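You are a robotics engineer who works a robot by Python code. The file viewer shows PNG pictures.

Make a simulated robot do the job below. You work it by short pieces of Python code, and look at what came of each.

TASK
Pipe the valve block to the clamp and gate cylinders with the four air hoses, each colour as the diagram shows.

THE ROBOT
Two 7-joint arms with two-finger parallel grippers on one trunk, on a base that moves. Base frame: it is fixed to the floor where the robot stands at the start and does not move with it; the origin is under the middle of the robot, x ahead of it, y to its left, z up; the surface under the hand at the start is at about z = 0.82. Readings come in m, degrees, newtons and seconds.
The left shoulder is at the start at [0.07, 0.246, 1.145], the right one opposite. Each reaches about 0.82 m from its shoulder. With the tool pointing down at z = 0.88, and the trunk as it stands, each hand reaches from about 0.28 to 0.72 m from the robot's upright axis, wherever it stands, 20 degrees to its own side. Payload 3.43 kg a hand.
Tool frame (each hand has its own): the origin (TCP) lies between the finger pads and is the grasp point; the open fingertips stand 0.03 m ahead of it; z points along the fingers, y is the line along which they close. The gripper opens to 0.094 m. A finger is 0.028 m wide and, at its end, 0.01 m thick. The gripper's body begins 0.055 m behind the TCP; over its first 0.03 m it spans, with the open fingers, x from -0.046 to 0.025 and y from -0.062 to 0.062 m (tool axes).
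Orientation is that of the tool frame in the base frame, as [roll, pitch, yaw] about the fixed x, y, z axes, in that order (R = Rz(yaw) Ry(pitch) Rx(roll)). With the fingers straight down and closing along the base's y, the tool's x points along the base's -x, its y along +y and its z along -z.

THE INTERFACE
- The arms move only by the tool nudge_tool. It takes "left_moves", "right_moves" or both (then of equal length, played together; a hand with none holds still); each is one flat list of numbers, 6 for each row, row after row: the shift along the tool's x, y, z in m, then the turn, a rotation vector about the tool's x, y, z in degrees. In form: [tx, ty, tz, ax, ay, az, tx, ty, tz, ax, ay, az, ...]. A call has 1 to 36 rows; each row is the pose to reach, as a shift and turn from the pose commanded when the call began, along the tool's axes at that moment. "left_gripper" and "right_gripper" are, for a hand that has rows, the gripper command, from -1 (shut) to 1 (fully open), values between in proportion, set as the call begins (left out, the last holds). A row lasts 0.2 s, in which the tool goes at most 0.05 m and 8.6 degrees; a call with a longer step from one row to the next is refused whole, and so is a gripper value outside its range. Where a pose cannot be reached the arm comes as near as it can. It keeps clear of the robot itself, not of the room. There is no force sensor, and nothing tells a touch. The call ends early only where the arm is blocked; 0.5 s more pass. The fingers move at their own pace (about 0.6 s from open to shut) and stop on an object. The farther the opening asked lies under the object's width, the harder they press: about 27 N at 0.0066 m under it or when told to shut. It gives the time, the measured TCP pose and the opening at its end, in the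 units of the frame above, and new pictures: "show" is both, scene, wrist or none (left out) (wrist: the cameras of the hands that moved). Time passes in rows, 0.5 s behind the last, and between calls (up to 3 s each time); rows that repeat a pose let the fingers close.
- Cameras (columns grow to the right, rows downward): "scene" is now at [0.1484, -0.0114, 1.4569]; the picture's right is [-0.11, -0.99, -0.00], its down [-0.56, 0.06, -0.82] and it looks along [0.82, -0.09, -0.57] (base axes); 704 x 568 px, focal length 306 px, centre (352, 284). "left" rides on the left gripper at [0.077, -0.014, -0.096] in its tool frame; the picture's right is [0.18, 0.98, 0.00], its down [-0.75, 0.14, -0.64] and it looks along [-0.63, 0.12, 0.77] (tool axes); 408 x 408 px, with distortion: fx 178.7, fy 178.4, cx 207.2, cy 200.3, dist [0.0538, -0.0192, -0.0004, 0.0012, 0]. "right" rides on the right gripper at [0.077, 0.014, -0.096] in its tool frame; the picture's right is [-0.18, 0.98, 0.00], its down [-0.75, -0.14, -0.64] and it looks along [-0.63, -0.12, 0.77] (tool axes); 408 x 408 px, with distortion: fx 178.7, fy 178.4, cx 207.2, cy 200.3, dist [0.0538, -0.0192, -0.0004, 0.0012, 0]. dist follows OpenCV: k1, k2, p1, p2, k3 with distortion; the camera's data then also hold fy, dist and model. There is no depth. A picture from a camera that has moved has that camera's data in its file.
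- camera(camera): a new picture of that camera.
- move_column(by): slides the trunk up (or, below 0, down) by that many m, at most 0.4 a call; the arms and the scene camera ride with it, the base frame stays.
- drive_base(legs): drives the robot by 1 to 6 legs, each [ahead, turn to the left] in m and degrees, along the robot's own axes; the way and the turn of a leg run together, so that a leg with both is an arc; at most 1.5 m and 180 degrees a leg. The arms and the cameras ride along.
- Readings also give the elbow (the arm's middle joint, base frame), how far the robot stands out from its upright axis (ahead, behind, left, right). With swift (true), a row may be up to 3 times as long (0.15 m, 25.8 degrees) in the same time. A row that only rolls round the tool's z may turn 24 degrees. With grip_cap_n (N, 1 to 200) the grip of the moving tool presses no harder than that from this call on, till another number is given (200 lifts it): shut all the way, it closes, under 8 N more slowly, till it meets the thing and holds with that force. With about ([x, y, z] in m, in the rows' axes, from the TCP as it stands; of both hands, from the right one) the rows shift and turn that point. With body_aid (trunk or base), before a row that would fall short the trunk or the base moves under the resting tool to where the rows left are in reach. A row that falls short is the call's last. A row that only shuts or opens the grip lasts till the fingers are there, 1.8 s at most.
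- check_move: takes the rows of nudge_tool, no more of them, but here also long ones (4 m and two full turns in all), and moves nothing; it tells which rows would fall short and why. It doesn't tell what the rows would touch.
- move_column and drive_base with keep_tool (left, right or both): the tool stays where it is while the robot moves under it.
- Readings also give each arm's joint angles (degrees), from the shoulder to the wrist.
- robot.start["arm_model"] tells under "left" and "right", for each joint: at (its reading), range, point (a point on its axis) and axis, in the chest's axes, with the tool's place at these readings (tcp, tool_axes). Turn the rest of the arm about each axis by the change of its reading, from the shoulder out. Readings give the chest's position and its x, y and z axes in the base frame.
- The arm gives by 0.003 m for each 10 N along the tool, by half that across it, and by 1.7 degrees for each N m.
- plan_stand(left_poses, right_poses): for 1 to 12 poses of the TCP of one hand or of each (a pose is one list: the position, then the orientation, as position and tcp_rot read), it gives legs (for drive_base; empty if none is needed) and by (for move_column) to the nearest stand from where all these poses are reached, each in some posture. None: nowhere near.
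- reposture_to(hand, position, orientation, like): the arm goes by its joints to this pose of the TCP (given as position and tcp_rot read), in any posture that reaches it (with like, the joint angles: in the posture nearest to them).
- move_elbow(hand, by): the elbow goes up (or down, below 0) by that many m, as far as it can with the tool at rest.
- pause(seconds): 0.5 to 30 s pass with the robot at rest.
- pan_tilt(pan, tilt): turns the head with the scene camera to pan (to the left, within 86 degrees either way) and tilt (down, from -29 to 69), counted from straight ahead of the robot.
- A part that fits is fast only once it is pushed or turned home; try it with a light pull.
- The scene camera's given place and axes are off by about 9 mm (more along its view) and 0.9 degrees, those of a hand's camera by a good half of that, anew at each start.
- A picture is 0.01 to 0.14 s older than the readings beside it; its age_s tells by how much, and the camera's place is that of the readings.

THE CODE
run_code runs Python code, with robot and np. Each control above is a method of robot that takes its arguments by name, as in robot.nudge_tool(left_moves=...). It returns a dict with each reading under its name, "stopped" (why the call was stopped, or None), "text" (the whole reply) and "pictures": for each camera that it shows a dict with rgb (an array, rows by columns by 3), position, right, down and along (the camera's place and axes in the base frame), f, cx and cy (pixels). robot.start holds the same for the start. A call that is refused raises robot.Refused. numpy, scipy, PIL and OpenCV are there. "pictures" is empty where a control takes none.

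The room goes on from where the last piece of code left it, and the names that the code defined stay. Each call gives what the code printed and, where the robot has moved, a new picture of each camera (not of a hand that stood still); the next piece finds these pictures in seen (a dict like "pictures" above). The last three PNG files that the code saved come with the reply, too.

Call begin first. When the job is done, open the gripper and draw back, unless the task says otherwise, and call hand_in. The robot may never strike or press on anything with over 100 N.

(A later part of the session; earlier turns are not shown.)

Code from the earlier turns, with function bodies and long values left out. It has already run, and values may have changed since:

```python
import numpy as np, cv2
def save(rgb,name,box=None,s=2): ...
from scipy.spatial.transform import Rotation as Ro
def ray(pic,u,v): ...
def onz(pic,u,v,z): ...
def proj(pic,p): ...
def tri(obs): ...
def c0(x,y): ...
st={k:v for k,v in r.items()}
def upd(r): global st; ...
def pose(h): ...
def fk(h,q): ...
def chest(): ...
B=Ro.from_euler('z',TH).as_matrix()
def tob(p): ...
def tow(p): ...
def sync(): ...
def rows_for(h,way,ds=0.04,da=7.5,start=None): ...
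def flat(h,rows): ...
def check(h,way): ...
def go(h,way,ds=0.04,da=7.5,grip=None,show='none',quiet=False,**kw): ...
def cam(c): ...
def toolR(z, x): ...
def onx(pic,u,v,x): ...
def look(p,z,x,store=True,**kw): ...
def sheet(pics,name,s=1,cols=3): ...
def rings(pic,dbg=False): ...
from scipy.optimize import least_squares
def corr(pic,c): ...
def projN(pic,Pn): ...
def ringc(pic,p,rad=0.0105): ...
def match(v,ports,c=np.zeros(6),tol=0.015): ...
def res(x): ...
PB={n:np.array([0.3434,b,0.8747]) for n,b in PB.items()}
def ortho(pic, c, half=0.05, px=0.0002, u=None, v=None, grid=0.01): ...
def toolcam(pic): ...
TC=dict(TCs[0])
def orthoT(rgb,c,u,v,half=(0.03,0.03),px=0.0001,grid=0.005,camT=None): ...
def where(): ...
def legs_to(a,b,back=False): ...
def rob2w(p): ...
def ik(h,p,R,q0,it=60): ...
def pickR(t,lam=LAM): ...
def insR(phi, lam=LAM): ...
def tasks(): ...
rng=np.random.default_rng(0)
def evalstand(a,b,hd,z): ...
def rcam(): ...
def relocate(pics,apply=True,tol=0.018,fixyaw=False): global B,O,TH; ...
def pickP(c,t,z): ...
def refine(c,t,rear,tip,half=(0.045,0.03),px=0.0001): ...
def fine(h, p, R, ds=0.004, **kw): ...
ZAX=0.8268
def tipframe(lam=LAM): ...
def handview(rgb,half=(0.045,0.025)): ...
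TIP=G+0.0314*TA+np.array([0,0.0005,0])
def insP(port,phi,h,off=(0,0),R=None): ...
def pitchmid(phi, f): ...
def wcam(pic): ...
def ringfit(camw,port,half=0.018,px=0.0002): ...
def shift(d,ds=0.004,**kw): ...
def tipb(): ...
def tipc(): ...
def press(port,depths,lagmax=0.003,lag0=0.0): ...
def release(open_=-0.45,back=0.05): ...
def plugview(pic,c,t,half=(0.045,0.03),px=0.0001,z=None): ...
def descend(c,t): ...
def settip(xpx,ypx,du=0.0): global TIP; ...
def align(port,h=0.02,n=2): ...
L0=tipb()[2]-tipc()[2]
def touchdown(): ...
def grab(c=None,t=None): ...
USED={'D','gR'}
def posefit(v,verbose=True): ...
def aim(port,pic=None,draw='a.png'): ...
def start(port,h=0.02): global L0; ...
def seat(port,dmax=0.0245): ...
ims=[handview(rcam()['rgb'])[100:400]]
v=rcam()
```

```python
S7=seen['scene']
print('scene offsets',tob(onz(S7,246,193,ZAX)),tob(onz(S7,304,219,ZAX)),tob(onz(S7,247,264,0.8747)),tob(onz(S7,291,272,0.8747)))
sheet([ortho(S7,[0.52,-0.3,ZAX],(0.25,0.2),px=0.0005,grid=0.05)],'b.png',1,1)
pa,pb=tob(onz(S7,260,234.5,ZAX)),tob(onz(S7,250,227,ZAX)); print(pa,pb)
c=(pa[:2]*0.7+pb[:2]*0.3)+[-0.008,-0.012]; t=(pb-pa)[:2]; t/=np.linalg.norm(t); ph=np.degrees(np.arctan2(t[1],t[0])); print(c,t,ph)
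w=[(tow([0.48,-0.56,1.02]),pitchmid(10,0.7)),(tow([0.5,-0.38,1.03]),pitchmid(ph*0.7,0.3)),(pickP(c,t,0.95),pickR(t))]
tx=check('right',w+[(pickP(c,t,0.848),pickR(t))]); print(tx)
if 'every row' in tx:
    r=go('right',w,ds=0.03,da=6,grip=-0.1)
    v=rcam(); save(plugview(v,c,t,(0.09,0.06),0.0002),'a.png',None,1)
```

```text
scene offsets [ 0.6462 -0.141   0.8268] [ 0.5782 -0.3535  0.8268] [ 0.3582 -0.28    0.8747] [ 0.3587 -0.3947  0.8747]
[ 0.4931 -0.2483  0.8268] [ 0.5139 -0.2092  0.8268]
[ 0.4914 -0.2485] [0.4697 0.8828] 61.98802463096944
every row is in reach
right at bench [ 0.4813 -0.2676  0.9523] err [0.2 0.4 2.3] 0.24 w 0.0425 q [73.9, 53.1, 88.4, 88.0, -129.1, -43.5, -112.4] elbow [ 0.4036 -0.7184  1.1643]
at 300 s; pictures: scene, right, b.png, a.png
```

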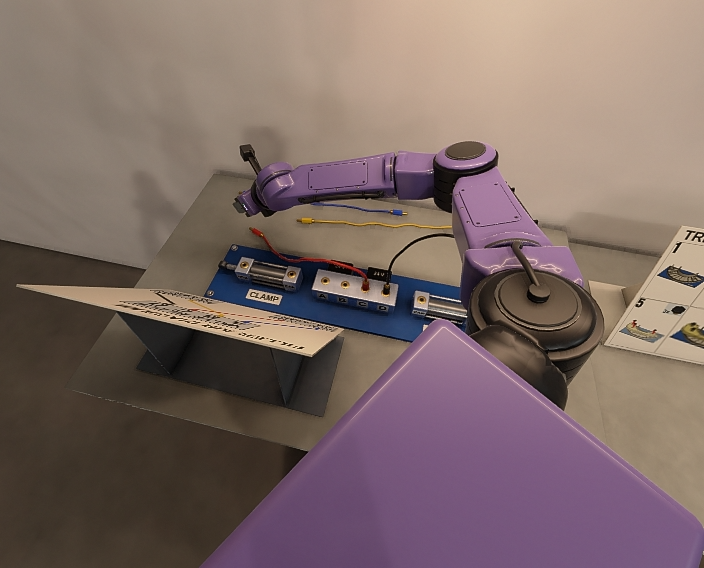

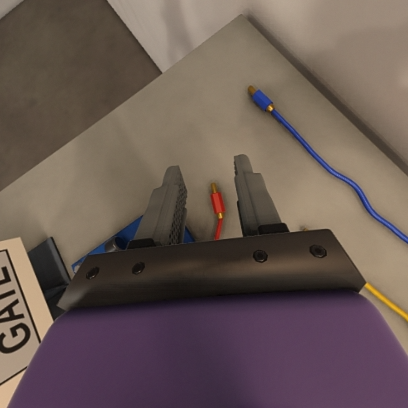

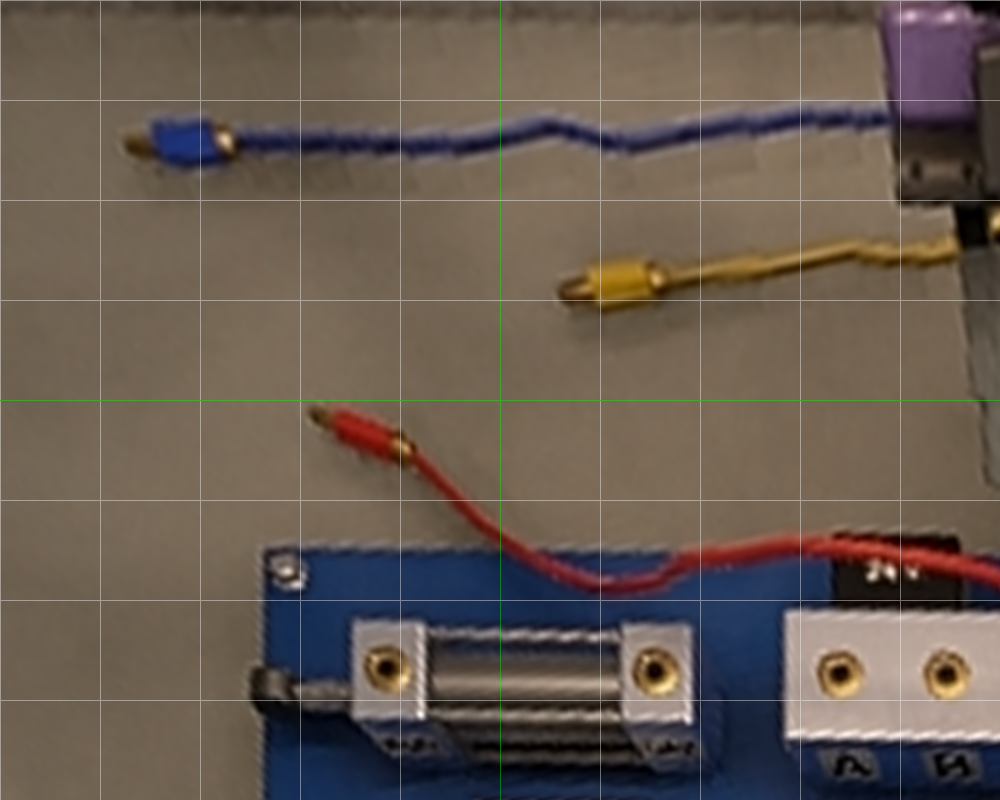

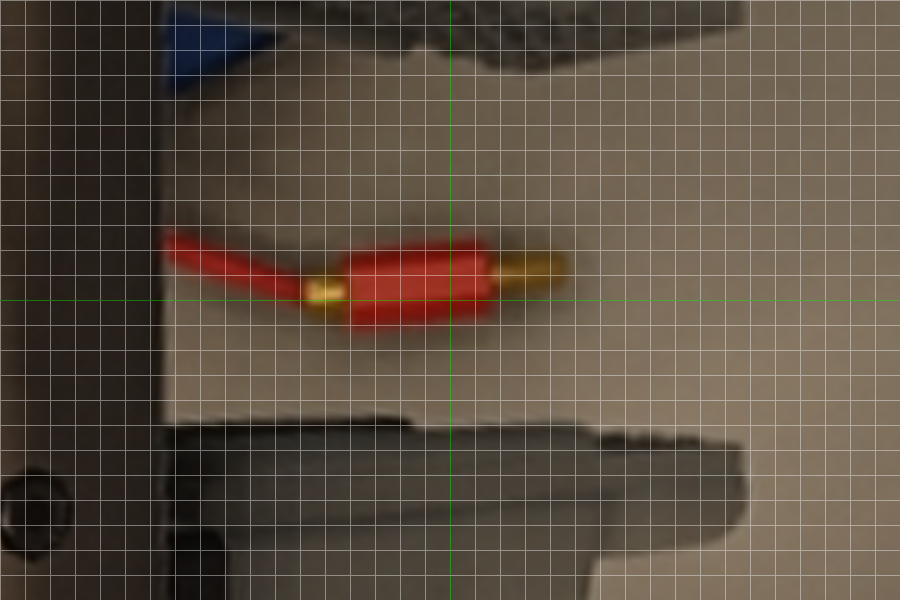

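```python
c,t=refine(c,t,(346,290),(569,268),(0.09,0.06),0.0002); print(c,t)
r=go('right',[(pickP(c,t,0.90),pickR(t))],ds=0.02)
v=descend(c,t)
```

```text
len 0.0448
[ 0.4851 -0.2531] [0.3807 0.9247]
right at bench [ 0.4758 -0.2736  0.9024] err [-1.  -0.1  2.4] 0.18 w 0.0425 q [70.8, 52.0, 84.9, 83.9, -134.1, -32.4, -116.7] elbow [ 0.4024 -0.7152  1.1487]
right at bench [ 0.4772 -0.2729  0.8566] err [0.5 0.6 0.6] 0.23 w 0.0425 q [65.5, 48.7, 86.1, 78.2, -140.9, -28.1, -114.3] elbow [ 0.3943 -0.7071  1.1265]
at 303 s; pictures: scene, right, a.png
```

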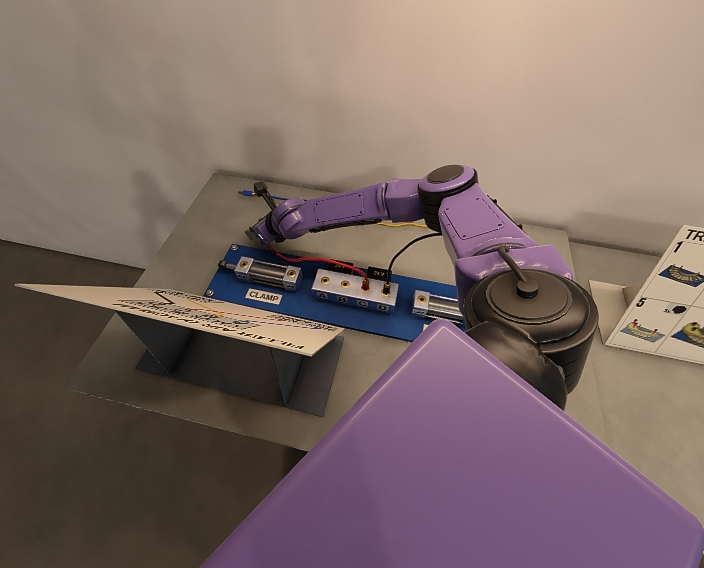

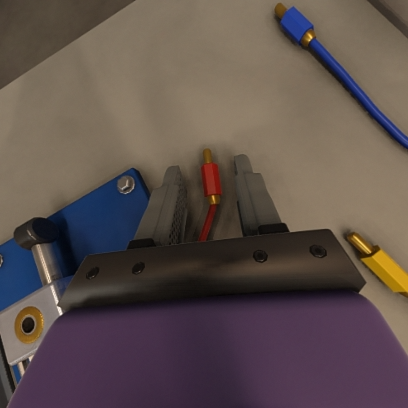

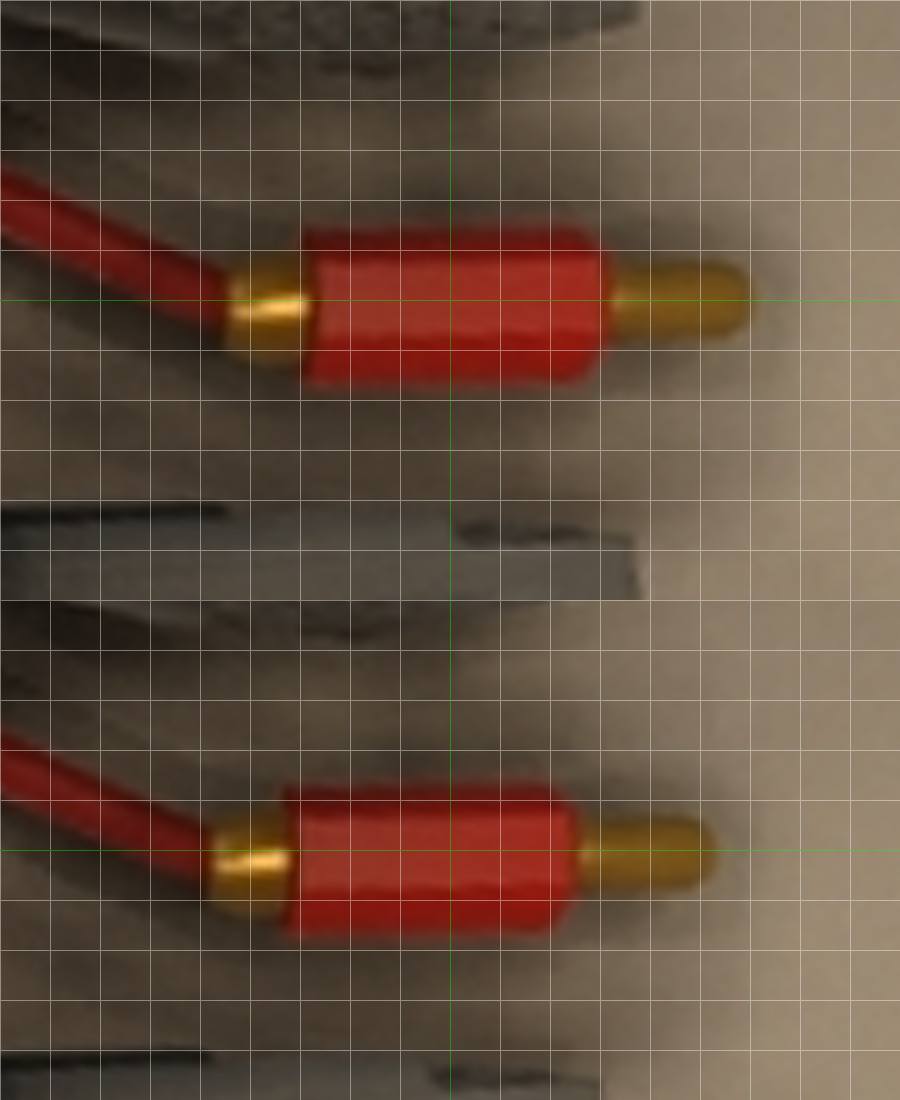

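```python
shift([-0.0015*t[0],-0.0015*t[1],0],quiet=True)
v=grab()
phi=45
w=[(tow([0.46,-0.29,0.94]),pitchmid(65,0.15)),(tow([0.42,-0.35,0.99]),pitchmid(55,0.6)),(insP('cC',phi,0.045),insR(phi))]
tx=check('right',w+[(insP('cC',phi,-0.025),insR(phi))]); print(tx)
if 'every row' in tx and 0.013<st['right_gripper_width']<0.016:
    r=go('right',w,ds=0.012,da=4)
    e,v=aim('cC')
```

```text
down at [ 0.4757 -0.2724  0.8501] cmd [ 0.4762 -0.2748  0.8487]
right at bench [ 0.4758 -0.2733  0.8502] err [-0.4  1.5  1.5] 0.49 w 0.0146 q [64.6, 48.3, 86.2, 77.5, -142.4, -27.5, -113.5] elbow [ 0.3919 -0.7069  1.1257]
right at bench [ 0.4756 -0.275   0.876 ] err [-0.6 -0.2  2.3] 0.49 w 0.0146 q [68.2, 50.5, 84.8, 81.4, -138.4, -30.1, -114.4] elbow [ 0.3983 -0.7149  1.1373]
every row is in reach
right at bench [ 0.3601 -0.389   0.9765] err [-0.4  2.3  1.4] 0.29 w 0.0146 q [91.6, 33.0, 68.1, 60.0, -5.5, -132.4, -94.6] elbow [ 0.3744 -0.6191  1.2173]
 rings ['cC', 'A'] dx [ 0.8  0.2 -0. ] dr [-0.07  0.01 -0.06] res 0.5
cC tip-port mm [ 0.3  2.7 46.3] by readings [-0.5  2.6 46.4] cmd [-0. -0. 45.]
at 314 s; pictures: scene, right, b.png, a.png
```

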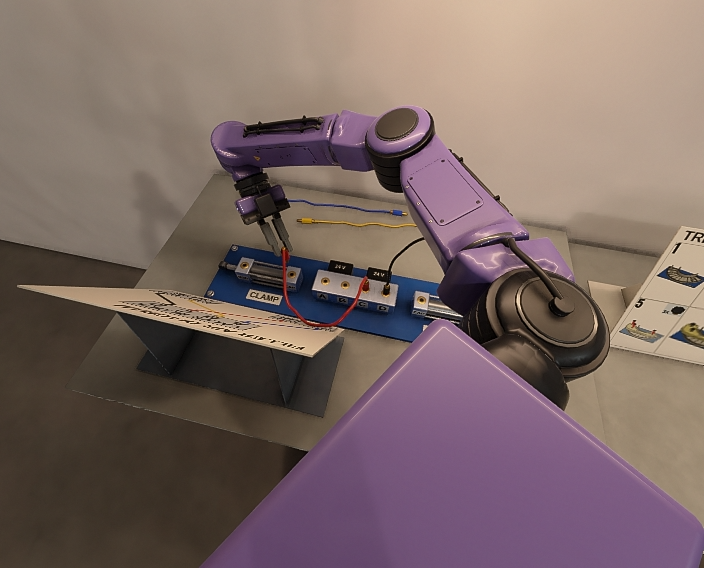

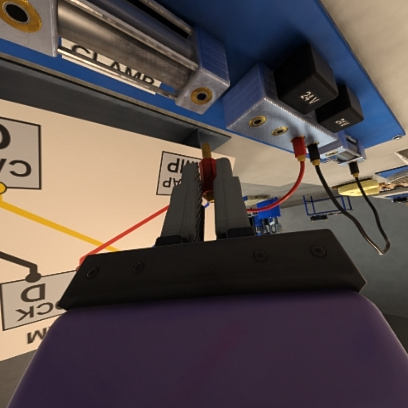

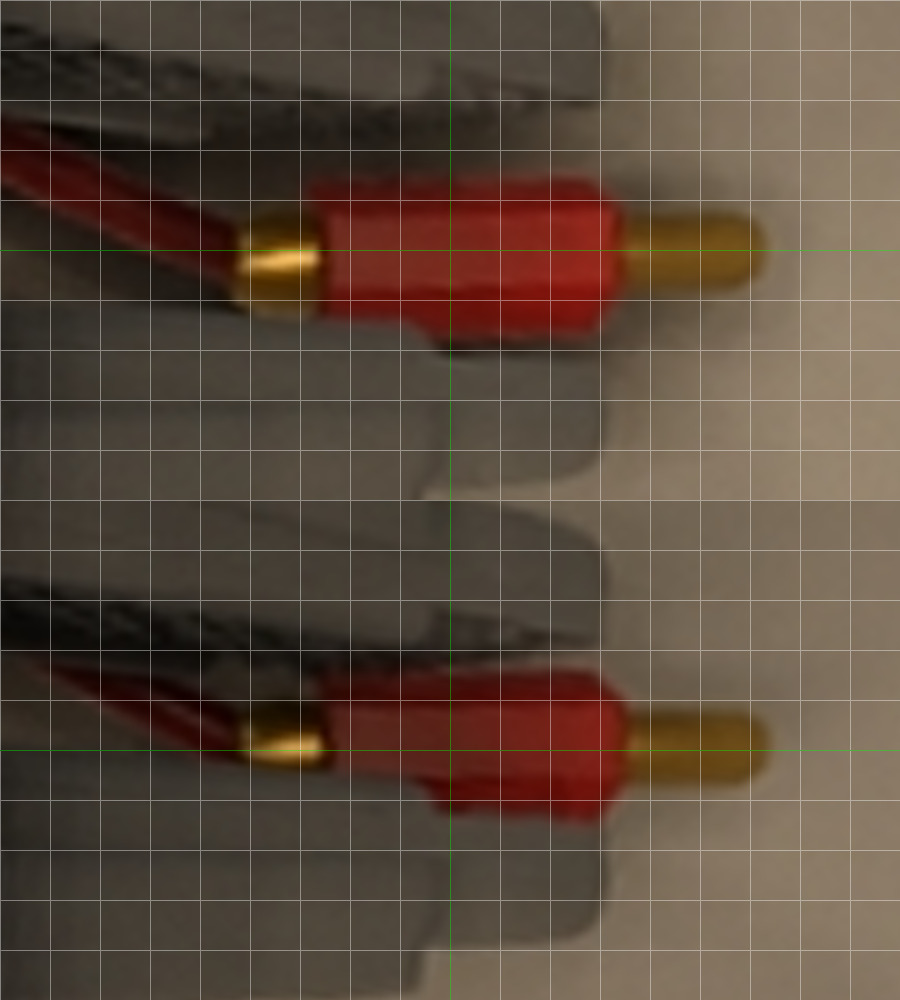

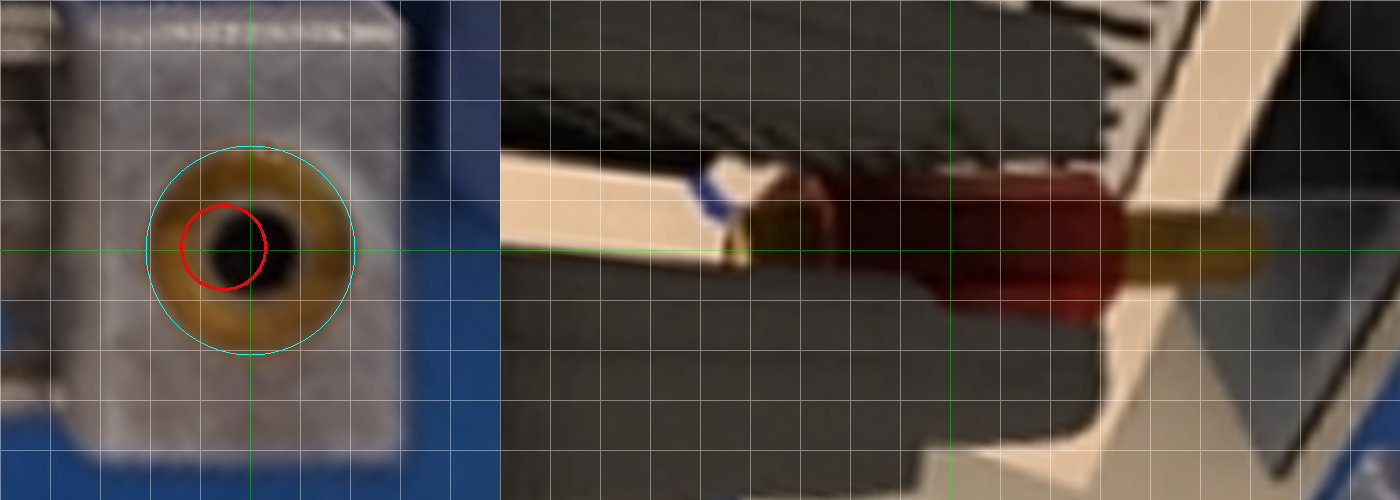

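```python
settip(770,248)
ok=start('cC'); print(ok)
```

```text
rings ['cC', 'A'] dx [ 0.8  0.2 -0. ] dr [-0.09  0.02 -0.08] res 0.6
cC tip-port mm [ 0.6  2.3 47.8] by readings [-0.2  2.2 47.8] cmd [ 0.4 -0.4 46.4]
 rings ['cC', 'A'] dx [ 0.5  1.3 -0.8] dr [-0.02 -0.01 -0.06] res 0.3
cC tip-port mm [ 0.7 -0.1 30.5] by readings [ 0.2 -1.4 31.3] cmd [-0.3 -2.7 28.6]
 rings ['cC'] dx [ 1.3  1.5 -0.7] dr [ 0.01 -0.02 -0.  ] res 0.1
cC tip-port mm [ 0.   0.1 20.2] by readings [-1.3 -1.4 20.9] cmd [-0.6 -2.6 18.4]
 rings ['cC'] dx [ 1.9  2.6 -1.3] dr [ 0.02 -0.03 -0.  ] res 0.2
cC tip-port mm [ 0.8 -0.3 13.6] by readings [-1.1 -2.9 15. ] cmd [-0.6 -2.7 12.3]
off [[0.3 2.7 1.4]
 [0.9 2.6 1.8]
 [0.6 2.7 1.8]]
asked depth -3.0  tip [-1.  -1.5  2.8] lag -0.2 w 0.0146
asked depth 2.0  tip [-1.5 -1.2 -1.1] lag 0.9 w 0.0146
asked depth 5.0  tip [-2.  -1.6 -3.5] lag 1.5 w 0.0146
asked depth 8.0  tip [-0.9 -2.1 -5.6] lag 2.4 w 0.0146
asked depth 11.0  tip [-1.1 -1.5 -9.1] lag 1.9 w 0.0146
True
at 320 s; pictures: scene, right, a.png, b.png
```

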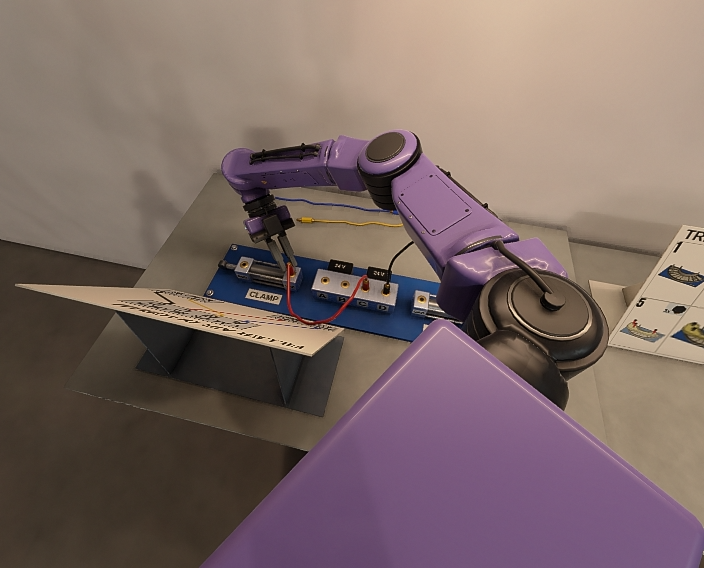

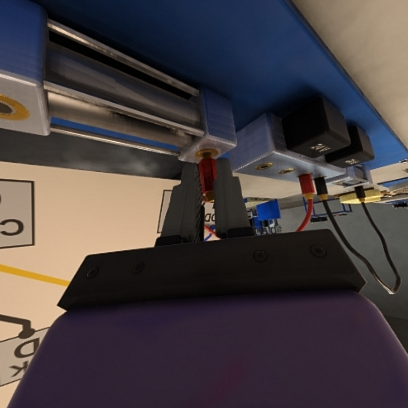

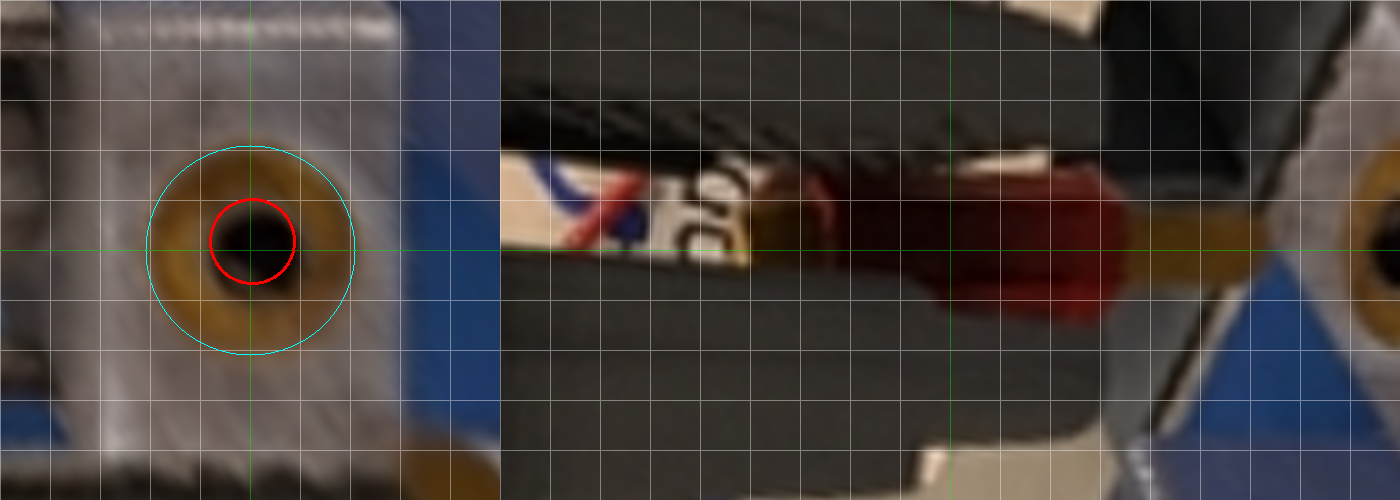

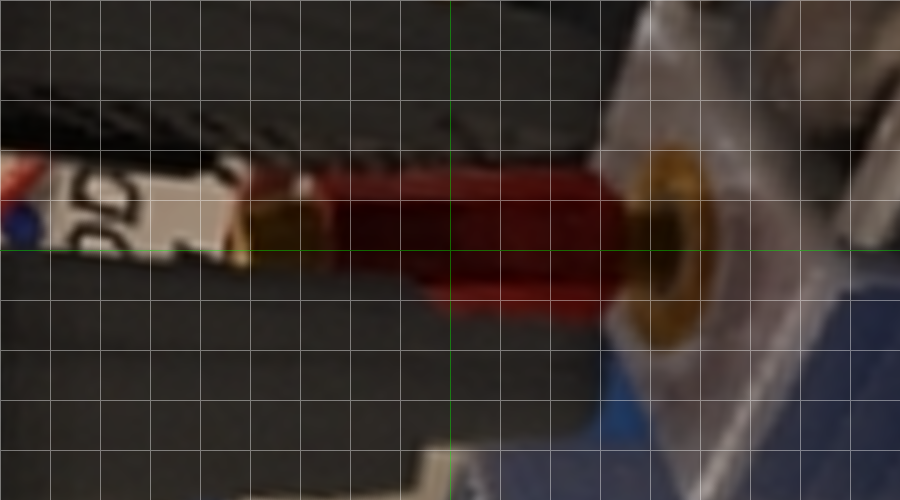

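```python
def seat(port,dmax=0.0245):
    ims=[]
    o=press(port,[d for d in(0.015,0.018,0.020,0.0215,0.023,0.0245,0.026) if d<=dmax+1e-6],lagmax=0.012,lag0=L0)
    ims.append(handview(rcam()['rgb'])[100:400])
    home=o[-1][2]<-0.0143
    if home:
        press(port,[0.0145],lagmax=1,lag0=L0); ims.append(handview(rcam()['rgb'])[100:400])
        press(port,[0.023,0.0178],lagmax=1,lag0=L0); ims.append(handview(rcam()['rgb'])[100:400])
    sheet(ims,'a.png',1,1); return home
print(seat('cC'))
```

```text
asked depth 15.0  tip [ -1.1  -1.5 -11.7] lag 3.3 w 0.0146
asked depth 18.0  tip [ -1.2  -1.  -14.3] lag 3.7 w 0.0146
asked depth 20.0  tip [ -0.6  -0.5 -14.7] lag 5.3 w 0.0146
asked depth 21.5  tip [ -0.6  -0.5 -14.8] lag 6.7 w 0.0146
asked depth 23.0  tip [ -0.6  -0.5 -14.8] lag 8.2 w 0.0146
asked depth 24.5  tip [ -0.7  -0.5 -14.9] lag 9.6 w 0.0146
asked depth 14.5  tip [ -0.7  -0.4 -14.8] lag -0.3 w 0.0146
asked depth 23.0  tip [ -0.4  -0.4 -14.9] lag 8.1 w 0.0146
asked depth 17.8  tip [ -0.6  -0.5 -14.8] lag 3.0 w 0.0146
True
at 326 s; pictures: scene, right, a.png
```

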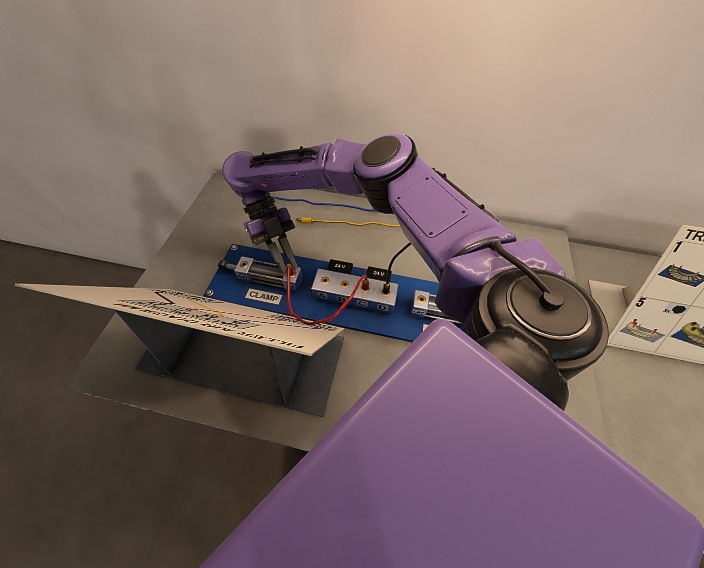

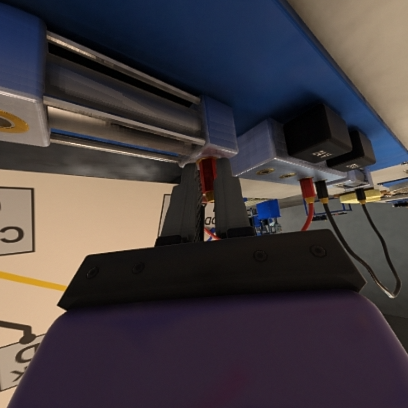

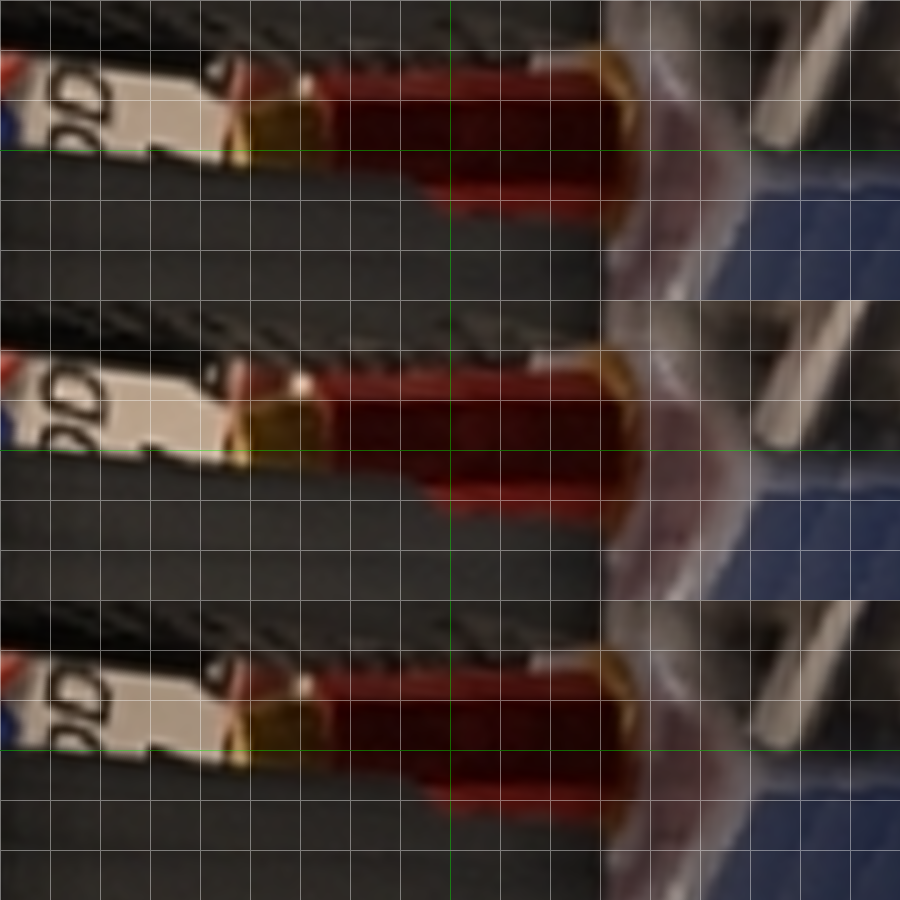

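```python
release(back=0.04); USED.add('cC')
v=rcam(); save(v['rgb'],'b.png',(120,60,408,320),4)
c=[0.567,-0.368]; t=[-0.1,1]
w=[(tow([0.46,-0.36,1.0]),pitchmid(55,0.7)),(tow([0.54,-0.38,0.99]),pitchmid(80,0.25)),(pickP(c,t,0.91),pickR(t))]
tx=check('right',w+[(pickP(c,t,0.848),pickR(t))]); print(tx)
if 'every row' in tx:
    r=go('right',w,ds=0.03,da=6,grip=-0.1)
    v=rcam(); save(plugview(v,c,t),'a.png',None,1)
```

```text
right at bench [ 0.3881 -0.3626  0.9357] err [0.3 2.7 2.5] 0.13 w 0.0253 q [83.7, 19.6, 67.6, 32.8, -2.3, -139.8, -102.1] elbow [ 0.3341 -0.5657  1.1751]
right hand would fall short: row 3, 4 (row 3: joint 7 at its end (1 is at the shoulder); short by 0.074 m and 24.0 degrees; another posture of the arm reaches the last pose; with body_aid the robot looks for a place from which the rows are in reach)
at 329 s; pictures: scene, right, b.png
```

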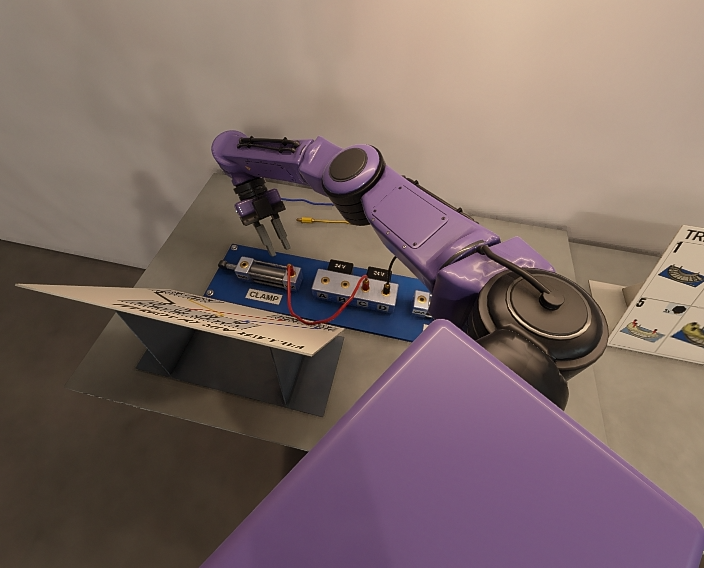

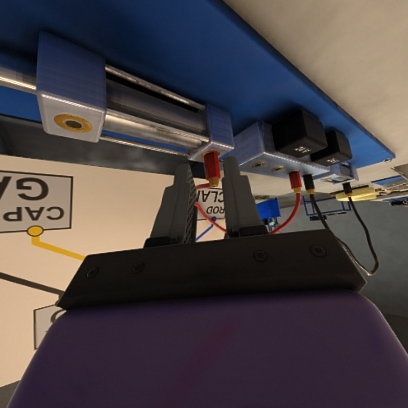

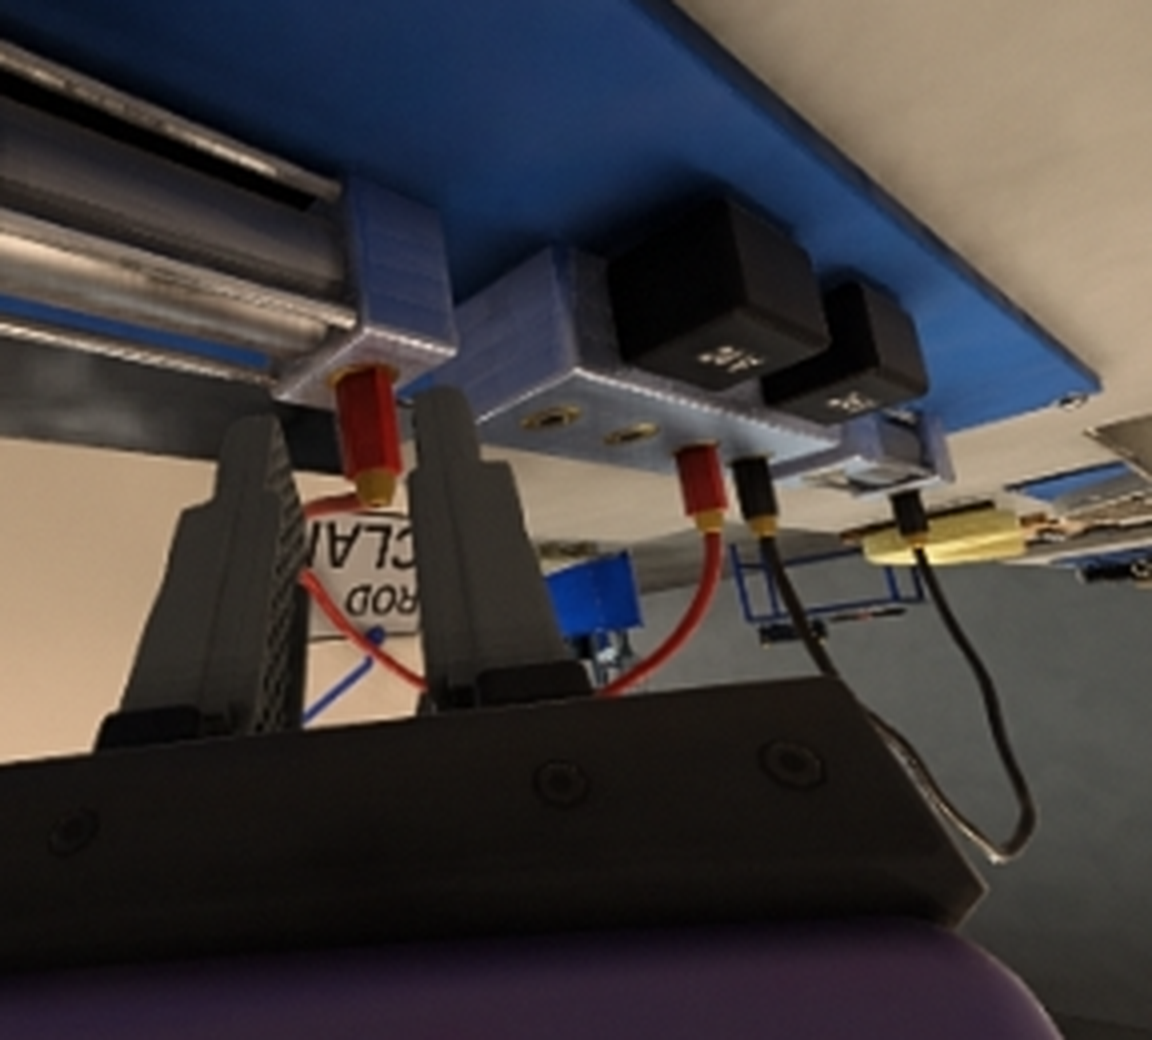

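```python
def sols(p,R,n=60,h='right'):
    c0_,C=chest(); out=[]
    for k in range(n):
        q0=np.array([70,50,60,80,0,0,0])+rng.uniform(-1,1,7)*[50,40,70,10,160,120,170]
        q=ik(h,C.T@(p-c0_),C.T@R,q0,40)
        if q is not None: out.append((q,tob(C@fk(h,q)[2][3]+c0_)))
    return out
def showsols(p,R):
    o=[(q,e) for q,e in sols(p,R) if e[2]>1.05 and q[1]>0]
    for q,e in sorted(o,key=lambda x:(x[0][5]>0,x[0][2])): print(q.round(0),e.round(2))
showsols(pickP(c,t,0.85),pickR(t))
```

```text
[ 95.  21. -19.  60. 112. -66.  67.] [ 0.36 -0.6   1.22]
[ 96.  24. -14.  60. 106. -62.  66.] [ 0.37 -0.61  1.22]
[ 97.  26. -11.  60. 101. -60.  65.] [ 0.37 -0.62  1.22]
[ 98.  36.   4.  60.  81. -51.  65.] [ 0.39 -0.65  1.22]
[ 97.  37.   6.  60.  77. -49.  65.] [ 0.39 -0.66  1.22]
[ 97.  39.   9.  60.  73. -48.  66.] [ 0.4  -0.67  1.22]
[ 97.  39.  10.  60.  72. -47.  66.] [ 0.4  -0.67  1.22]
[ 97.  40.  11.  60.  71. -47.  66.] [ 0.4  -0.67  1.22]
[ 96.  43.  16.  60.  63. -44.  68.] [ 0.4  -0.68  1.21]
[ 94.  46.  24.  60.  52. -41.  71.] [ 0.4  -0.7   1.21]
[ 92.  49.  30.  60.  45. -40.  74.] [ 0.41 -0.71  1.2 ]
[ 90.  51.  37.  60.  36. -38.  78.] [ 0.41 -0.72  1.19]
[ 89.  52.  39.  60.  33. -38.  79.] [ 0.41 -0.72  1.19]
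[ 87.  53.  42.  60.  28. -37.  81.] [ 0.41 -0.72  1.19]
[ 83.  55.  50.  60.  19. -36.  86.] [ 0.41 -0.73  1.18]
[ 78.  57.  61.  60.   7. -36.  92.] [ 0.41 -0.74  1.17]
[ 77.  58.  62.  60.   6. -36.  93.] [ 0.41 -0.75  1.16]
[ 75.  58.  67.  60.   1. -36.  95.] [ 0.41 -0.75  1.16]
[ 71.  59.  72.  60.  -4. -36.  98.] [ 0.41 -0.75  1.15]
[ 71.  59.  73.  60.  -5. -37.  99.] [ 0.41 -0.75  1.15]
[ 71.  59.  73.  60.  -5. -37.  99.] [ 0.41 -0.75  1.15]
[ 70.  59.  75.  60.  -7. -37. 100.] [ 0.4  -0.76  1.15]
[ 66.  60.  81.  60. -12. -37. 103.] [ 0.4  -0.76  1.14]
[ 65.  60.  84.  60. -15. -38. 104.] [ 0.4  -0.76  1.14]
[ 63.  60.  87.  60. -17. -38. 106.] [ 0.4  -0.76  1.14]
[ 57.  60.  97.  60. -25. -40. 110.] [ 0.4  -0.77  1.13]
[ 54.  59. 102.  60. -29. -41. 112.] [ 0.4  -0.77  1.12]
[ 35.  54. 136.  60. -53. -50. 125.] [ 0.38 -0.78  1.08]
[  88.    8.  -41.   60.  -86.   81. -150.] [ 0.32 -0.56  1.18]
[  97.   25.  -12.   60. -110.   61. -147.] [ 0.37 -0.62  1.22]
[  97.   38.    7.   60. -130.   49. -140.] [ 0.39 -0.66  1.22]
[  97.   38.    8.   60. -131.   48. -139.] [ 0.39 -0.66  1.22]
[  94.   46.   24.   60. -148.   41. -130.] [ 0.4  -0.7   1.21]
[  91.   50.   33.   60. -160.   39. -124.] [ 0.41 -0.71  1.2 ]
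[  91.   50.   34.   60. -161.   38. -124.] [ 0.41 -0.71  1.2 ]
[  90.   51.   37.   60. -164.   38. -122.] [ 0.41 -0.72  1.19]
[  75.   58.   65.   60.  164.   36. -104.] [ 0.41 -0.75  1.16]
[  75.   58.   65.   60.  164.   36. -104.] [ 0.41 -0.75  1.16]
[  75.   58.   65.   60.  164.   36. -104.] [ 0.41 -0.75  1.16]
[  74.   58.   67.   60.  162.   36. -103.] [ 0.41 -0.75  1.16]
[  73.   59.   70.   60.  160.   36. -102.] [ 0.41 -0.75  1.16]
[ 68.  59.  78.  60. 151.  37. -98.] [ 0.4  -0.76  1.15]
[ 67.  59.  79.  60. 150.  37. -97.] [ 0.4  -0.76  1.15]
[ 66.  60.  82.  60. 148.  37. -96.] [ 0.4  -0.76  1.14]
[ 54.  59. 101.  60. 131.  40. -89.] [ 0.4  -0.77  1.12]
[ 54.  59. 102.  60. 130.  41. -89.] [ 0.4  -0.77  1.12]
[ 51.  59. 107.  60. 126.  42. -87.] [ 0.39 -0.77  1.11]
[ 51.  59. 108.  60. 125.  42. -87.] [ 0.39 -0.77  1.11]
[ 48.  58. 111.  60. 122.  43. -86.] [ 0.39 -0.77  1.11]
[ 43.  57. 121.  60. 114.  45. -84.] [ 0.39 -0.78  1.1 ]
[ 35.  54. 136.  60. 100.  50. -82.] [ 0.38 -0.78  1.08]
at 329 s; pictures: none, as the robot has not moved
```

```python
def simpath(q,way,h='right',start=None):
    c0_,C=chest(); p,R=fk(h,q)[:2]; rows=rows_for(h,way,0.03,8,start=(C@p+c0_,C@R))
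    for i,(p,R) in enumerate(rows):
        q2=ik(h,C.T@(p-c0_),C.T@R,q,60)
        if q2 is None: print('fail at',i,len(rows),q.round(0)); return None
        q=q2
        if i%3==0 or i==len(rows)-1: print(i,q.round(0),tob(C@fk(h,q)[2][3]+c0_).round(2))
    return q
for phi in(0,20):
    wy=[(pickP(c,t,0.85),pickR(t)),(tow([0.55,-0.42,0.94]),pitchmid(90,0.15)),(tow([0.50,-0.49,0.99]),pitchmid(55,0.55)),(insP('B',phi,0.06,(0.07,0.005)),insR(phi)),(insP('B',phi,0.045),insR(phi)),(insP('B',phi,-0.02),insR(phi))]
    simpath(np.array([70,59,73,60,155,37,-100.]),wy)
showsols(insP('B',0,0),insR(0))
```

```text
0 [  71.   59.   74.   60.  156.   37. -100.] [ 0.41 -0.75  1.15]
3 [101.  67.  48.  80. 129.  33. -61.] [ 0.41 -0.79  1.22]
6 [126.  65.  28.  91. 104.  43. -26.] [ 0.41 -0.8   1.27]
9 [136.  58.  19.  95.  98.  59.  -7.] [ 0.4  -0.78  1.31]
12 [138.  53.  17.  93. 102.  74.   0.] [ 0.39 -0.76  1.33]
15 [134.  53.  18.  88. 111.  85.   5.] [ 0.39 -0.76  1.32]
18 [132.  55.  17.  85. 119.  94.  13.] [ 0.4  -0.77  1.31]
21 [134.  60.  15.  91. 123.  93.  24.] [ 0.4  -0.79  1.3 ]
24 [133.  63.  15. 100. 124.  83.  32.] [ 0.4  -0.8   1.29]
26 [123.  61.  18.  96. 127.  77.  30.] [ 0.41 -0.78  1.28]
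0 [  71.   59.   74.   60.  156.   37. -100.] [ 0.41 -0.75  1.15]
3 [101.  67.  48.  80. 129.  33. -61.] [ 0.41 -0.79  1.22]
6 [126.  65.  28.  91. 104.  43. -26.] [ 0.41 -0.8   1.27]
9 [136.  58.  19.  95.  98.  59.  -7.] [ 0.4  -0.78  1.31]
12 [137.  52.  17.  92. 102.  76.  -1.] [ 0.39 -0.76  1.33]
15 [131.  49.  18.  85. 112.  92.  -2.] [ 0.39 -0.74  1.33]
18 [125.  48.  17.  79. 119. 106.  -0.] [ 0.39 -0.72  1.31]
21 [130.  52.  18.  96. 121.  94.  14.] [ 0.39 -0.75  1.32]
24 [117.  50.  21.  91. 124.  86.  14.] [ 0.4  -0.72  1.28]
[ 129.   27.  -12.   98.   35.  -74. -139.] [ 0.35 -0.66  1.36]
[ 130.   27.  -11.   98.   34.  -73. -138.] [ 0.35 -0.66  1.36]
[ 132.   44.    0.   98.   11.  -73. -122.] [ 0.39 -0.72  1.33]
[ 132.   44.    0.   98.   10.  -73. -121.] [ 0.39 -0.73  1.33]
[ 132.   47.    2.   98.    7.  -73. -119.] [ 0.39 -0.74  1.33]
[ 131.   49.    4.   98.    4.  -74. -116.] [ 0.39 -0.75  1.32]
[ 125.   64.   21.   98.  -12.  -81. -100.] [ 0.41 -0.8   1.27]
[123.  67.  24.  98. -14. -83. -98.] [ 0.41 -0.8   1.26]
[123.  67.  25.  98. -15. -83. -98.] [ 0.41 -0.8   1.26]
[106.  75.  48.  98. -22. -91. -89.] [ 0.41 -0.83  1.23]
[105.  75.  49.  98. -22. -91. -88.] [ 0.41 -0.83  1.22]
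[ 97.  76.  59.  98. -24. -93. -86.] [ 0.4  -0.83  1.21]
[ 93.  77.  64.  98. -25. -94. -85.] [ 0.4  -0.83  1.21]
[ 92.  77.  65.  98. -25. -94. -85.] [ 0.4  -0.83  1.21]
[ 90.  77.  67.  98. -25. -95. -84.] [ 0.4  -0.84  1.21]
[ 85.  77.  73.  98. -26. -96. -83.] [ 0.4  -0.84  1.2 ]
[ 78.  78.  80.  98. -27. -97. -82.] [ 0.4  -0.84  1.19]
[ 76.  78.  83.  98. -27. -98. -81.] [ 0.4  -0.84  1.19]
[ 69.  78.  90.  98. -27. -99. -80.] [ 0.4  -0.84  1.19]
[  59.   78.  103.   98.  -29. -101.  -78.] [ 0.4  -0.85  1.18]
[  54.   77.  108.   98.  -29. -102.  -77.] [ 0.4  -0.85  1.17]
[  54.   77.  108.   98.  -29. -102.  -77.] [ 0.4  -0.85  1.17]
[  39.   76.  125.   98.  -31. -106.  -74.] [ 0.39 -0.85  1.16]
[  26.   72.  141.   98.  -32. -112.  -69.] [ 0.39 -0.85  1.13]
[  22.   70.  147.   98.  -33. -115.  -67.] [ 0.38 -0.85  1.12]
[ 122.    7.  -26.   98. -164.   84.  -22.] [ 0.3  -0.57  1.35]
[131.  49.   4.  98. 143.  74.  22.] [ 0.39 -0.74  1.32]
[130.  54.   9.  98. 136.  76.  26.] [ 0.4  -0.76  1.31]
[130.  57.  11.  98. 132.  77.  28.] [ 0.4  -0.77  1.3 ]
[124.  65.  22.  98. 120.  82.  34.] [ 0.41 -0.8   1.27]
[122.  68.  27.  98. 116.  84.  35.] [ 0.41 -0.81  1.26]
[112.  73.  40.  98. 108.  88.  37.] [ 0.41 -0.82  1.24]
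[101.  76.  54.  98. 102.  92.  38.] [ 0.41 -0.83  1.22]
[93. 77. 64. 98. 99. 94. 39.] [ 0.4  -0.83  1.21]
[89. 77. 68. 98. 98. 95. 39.] [ 0.4  -0.84  1.21]
[84. 77. 74. 98. 96. 96. 39.] [ 0.4  -0.84  1.2 ]
[80. 78. 78. 98. 95. 97. 39.] [ 0.4  -0.84  1.2 ]
[ 65.  78.  95.  98.  91. 100.  39.] [ 0.4  -0.84  1.18]
[ 54.  77. 108.  98.  87. 102.  39.] [ 0.4  -0.85  1.17]
[ 49.  77. 114.  98.  85. 104.  39.] [ 0.4  -0.85  1.17]
[ 48.  77. 115.  98.  85. 104.  39.] [ 0.4  -0.85  1.17]
[ 36.  75. 129.  98.  80. 108.  39.] [ 0.39 -0.85  1.15]
[ 22.  71. 146.  98.  72. 114.  37.] [ 0.38 -0.85  1.12]
[ 22.  70. 147.  98.  71. 115.  37.] [ 0.38 -0.85  1.12]
[ 22.  70. 147.  98.  71. 115.  37.] [ 0.38 -0.85  1.12]
at 329 s; pictures: none, as the robot has not moved
```

```python
w=[(tow([0.44,-0.36,1.0]),pitchmid(50,0.7)),(tow([0.50,-0.30,1.12]),toolR([0.3,0.85,-0.45],[0.2,0.4,1]))]
tx=check('right',w); print(tx)
if 'every row' in tx: go('right',w,ds=0.03,da=6,grip=-0.1)
def preview(q1,h='right'):
    c0_,C=chest(); q0=np.array(st[h+'_joint angles'])
    for f in np.linspace(0,1,9):
        p,R,pts,_=fk(h,q0+(q1-q0)*f); print(round(f,2),tob(C@p+c0_).round(2),'cam',tob(C@(p+R@TC['position'])+c0_).round(2),'elbow',tob(C@pts[3]+c0_).round(2))
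p,R=pose('right'); qn=np.array(st['right_joint angles'])
cand=[(q,e) for q,e in sols(p,R,80) if q[5]>0]
for q,e in sorted(cand,key=lambda x:np.abs(x[0][:4]-qn[:4]).sum())[:8]: print(q.round(0),e.round(2))
```

```text
every row is in reach
right at bench [ 0.5    -0.2982  1.1214] err [-0.   1.8  1.4] 0.25 w 0.0427 q [94.4, 69.0, 83.8, 101.4, -115.1, -35.1, -127.9] elbow [ 0.4095 -0.7895  1.2216]
[ 95.  69.  83. 101.  47.  35.  34.] [ 0.41 -0.79  1.22]
[ 92.  69.  87. 101.  47.  36.  33.] [ 0.41 -0.79  1.22]
[ 98.  69.  80. 101.  48.  34.  35.] [ 0.41 -0.79  1.23]
[101.  68.  76. 101.  48.  33.  37.] [ 0.41 -0.79  1.23]
[ 88.  69.  91. 101.  47.  37.  31.] [ 0.41 -0.79  1.21]
[ 82.  69.  99. 101.  46.  39.  29.] [ 0.41 -0.79  1.2 ]
[ 80.  69. 101. 101.  46.  39.  28.] [ 0.41 -0.79  1.2 ]
[ 79.  69. 102. 101.  46.  40.  27.] [ 0.41 -0.79  1.19]
at 333 s; pictures: scene, right
```

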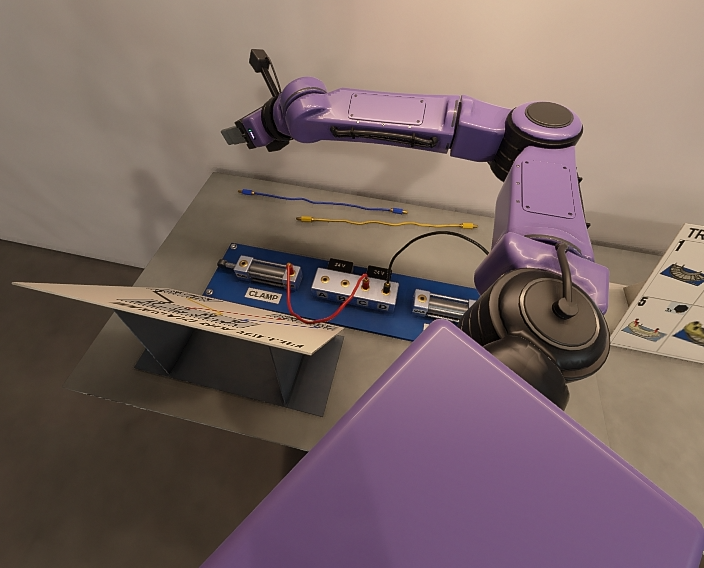

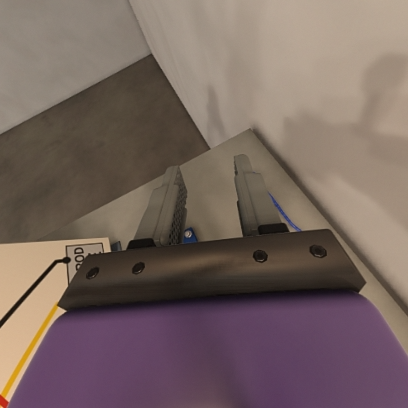

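```python
q1=np.array([95,69,83,101,47,35,34.]); preview(q1)
r=upd(robot.reposture_to(hand='right',position=st['right_position'],orientation=st['right_tcp_rot'],like=[float(x) for x in q1])); sync()
print(r['stopped'],st['right_joint angles'],tob(pose('right')[0]))
w=[(tow([0.55,-0.36,1.02]),pickR(t)),(pickP(c,t,0.91),pickR(t))]
wy=[(pickP(c,t,0.848),pickR(t)),(tow([0.55,-0.42,0.94]),pitchmid(90,0.15)),(tow([0.50,-0.49,0.99]),pitchmid(55,0.55)),(insP('B',0,0.06,(0.07,0.005)),insR(0)),(insP('B',0,-0.025),insR(0))]
tx=check('right',w+wy); print(tx)
if 'every row' in tx:
    r=go('right',w,ds=0.03,da=6,grip=-0.1)
    v=rcam(); save(plugview(v,c,t),'a.png',None,1)
```

```text
0.0 [ 0.5  -0.3   1.12] cam [ 0.5  -0.36  1.24] elbow [ 0.41 -0.79  1.22]
0.12 [ 0.46 -0.29  1.13] cam [ 0.52 -0.37  1.2 ] elbow [ 0.41 -0.79  1.22]
0.25 [ 0.44 -0.28  1.15] cam [ 0.52 -0.38  1.16] elbow [ 0.41 -0.79  1.22]
0.38 [ 0.43 -0.27  1.18] cam [ 0.47 -0.38  1.12] elbow [ 0.41 -0.79  1.22]
0.5 [ 0.45 -0.27  1.2 ] cam [ 0.42 -0.37  1.13] elbow [ 0.41 -0.79  1.22]
0.62 [ 0.47 -0.27  1.2 ] cam [ 0.39 -0.36  1.17] elbow [ 0.41 -0.79  1.22]
0.75 [ 0.5  -0.28  1.19] cam [ 0.4  -0.35  1.22] elbow [ 0.41 -0.79  1.22]
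0.88 [ 0.51 -0.29  1.16] cam [ 0.44 -0.35  1.25] elbow [ 0.41 -0.79  1.22]
1.0 [ 0.5  -0.3   1.12] cam [ 0.5  -0.36  1.24] elbow [ 0.41 -0.79  1.22]
None [92.4, 69.0, 84.5, 101.1, 45.8, 33.7, 35.1] [ 0.5002 -0.2993  1.1212]
every row is in reach
right at bench [ 0.5694 -0.3896  0.9092] err [ 0.2  0.3 -0.8] 0.41 w 0.0427 q [67.6, 65.8, 88.5, 68.8, 131.9, 38.7, -81.5] elbow [ 0.4082 -0.786   1.1637]
at 339 s; pictures: scene, right, a.png
```

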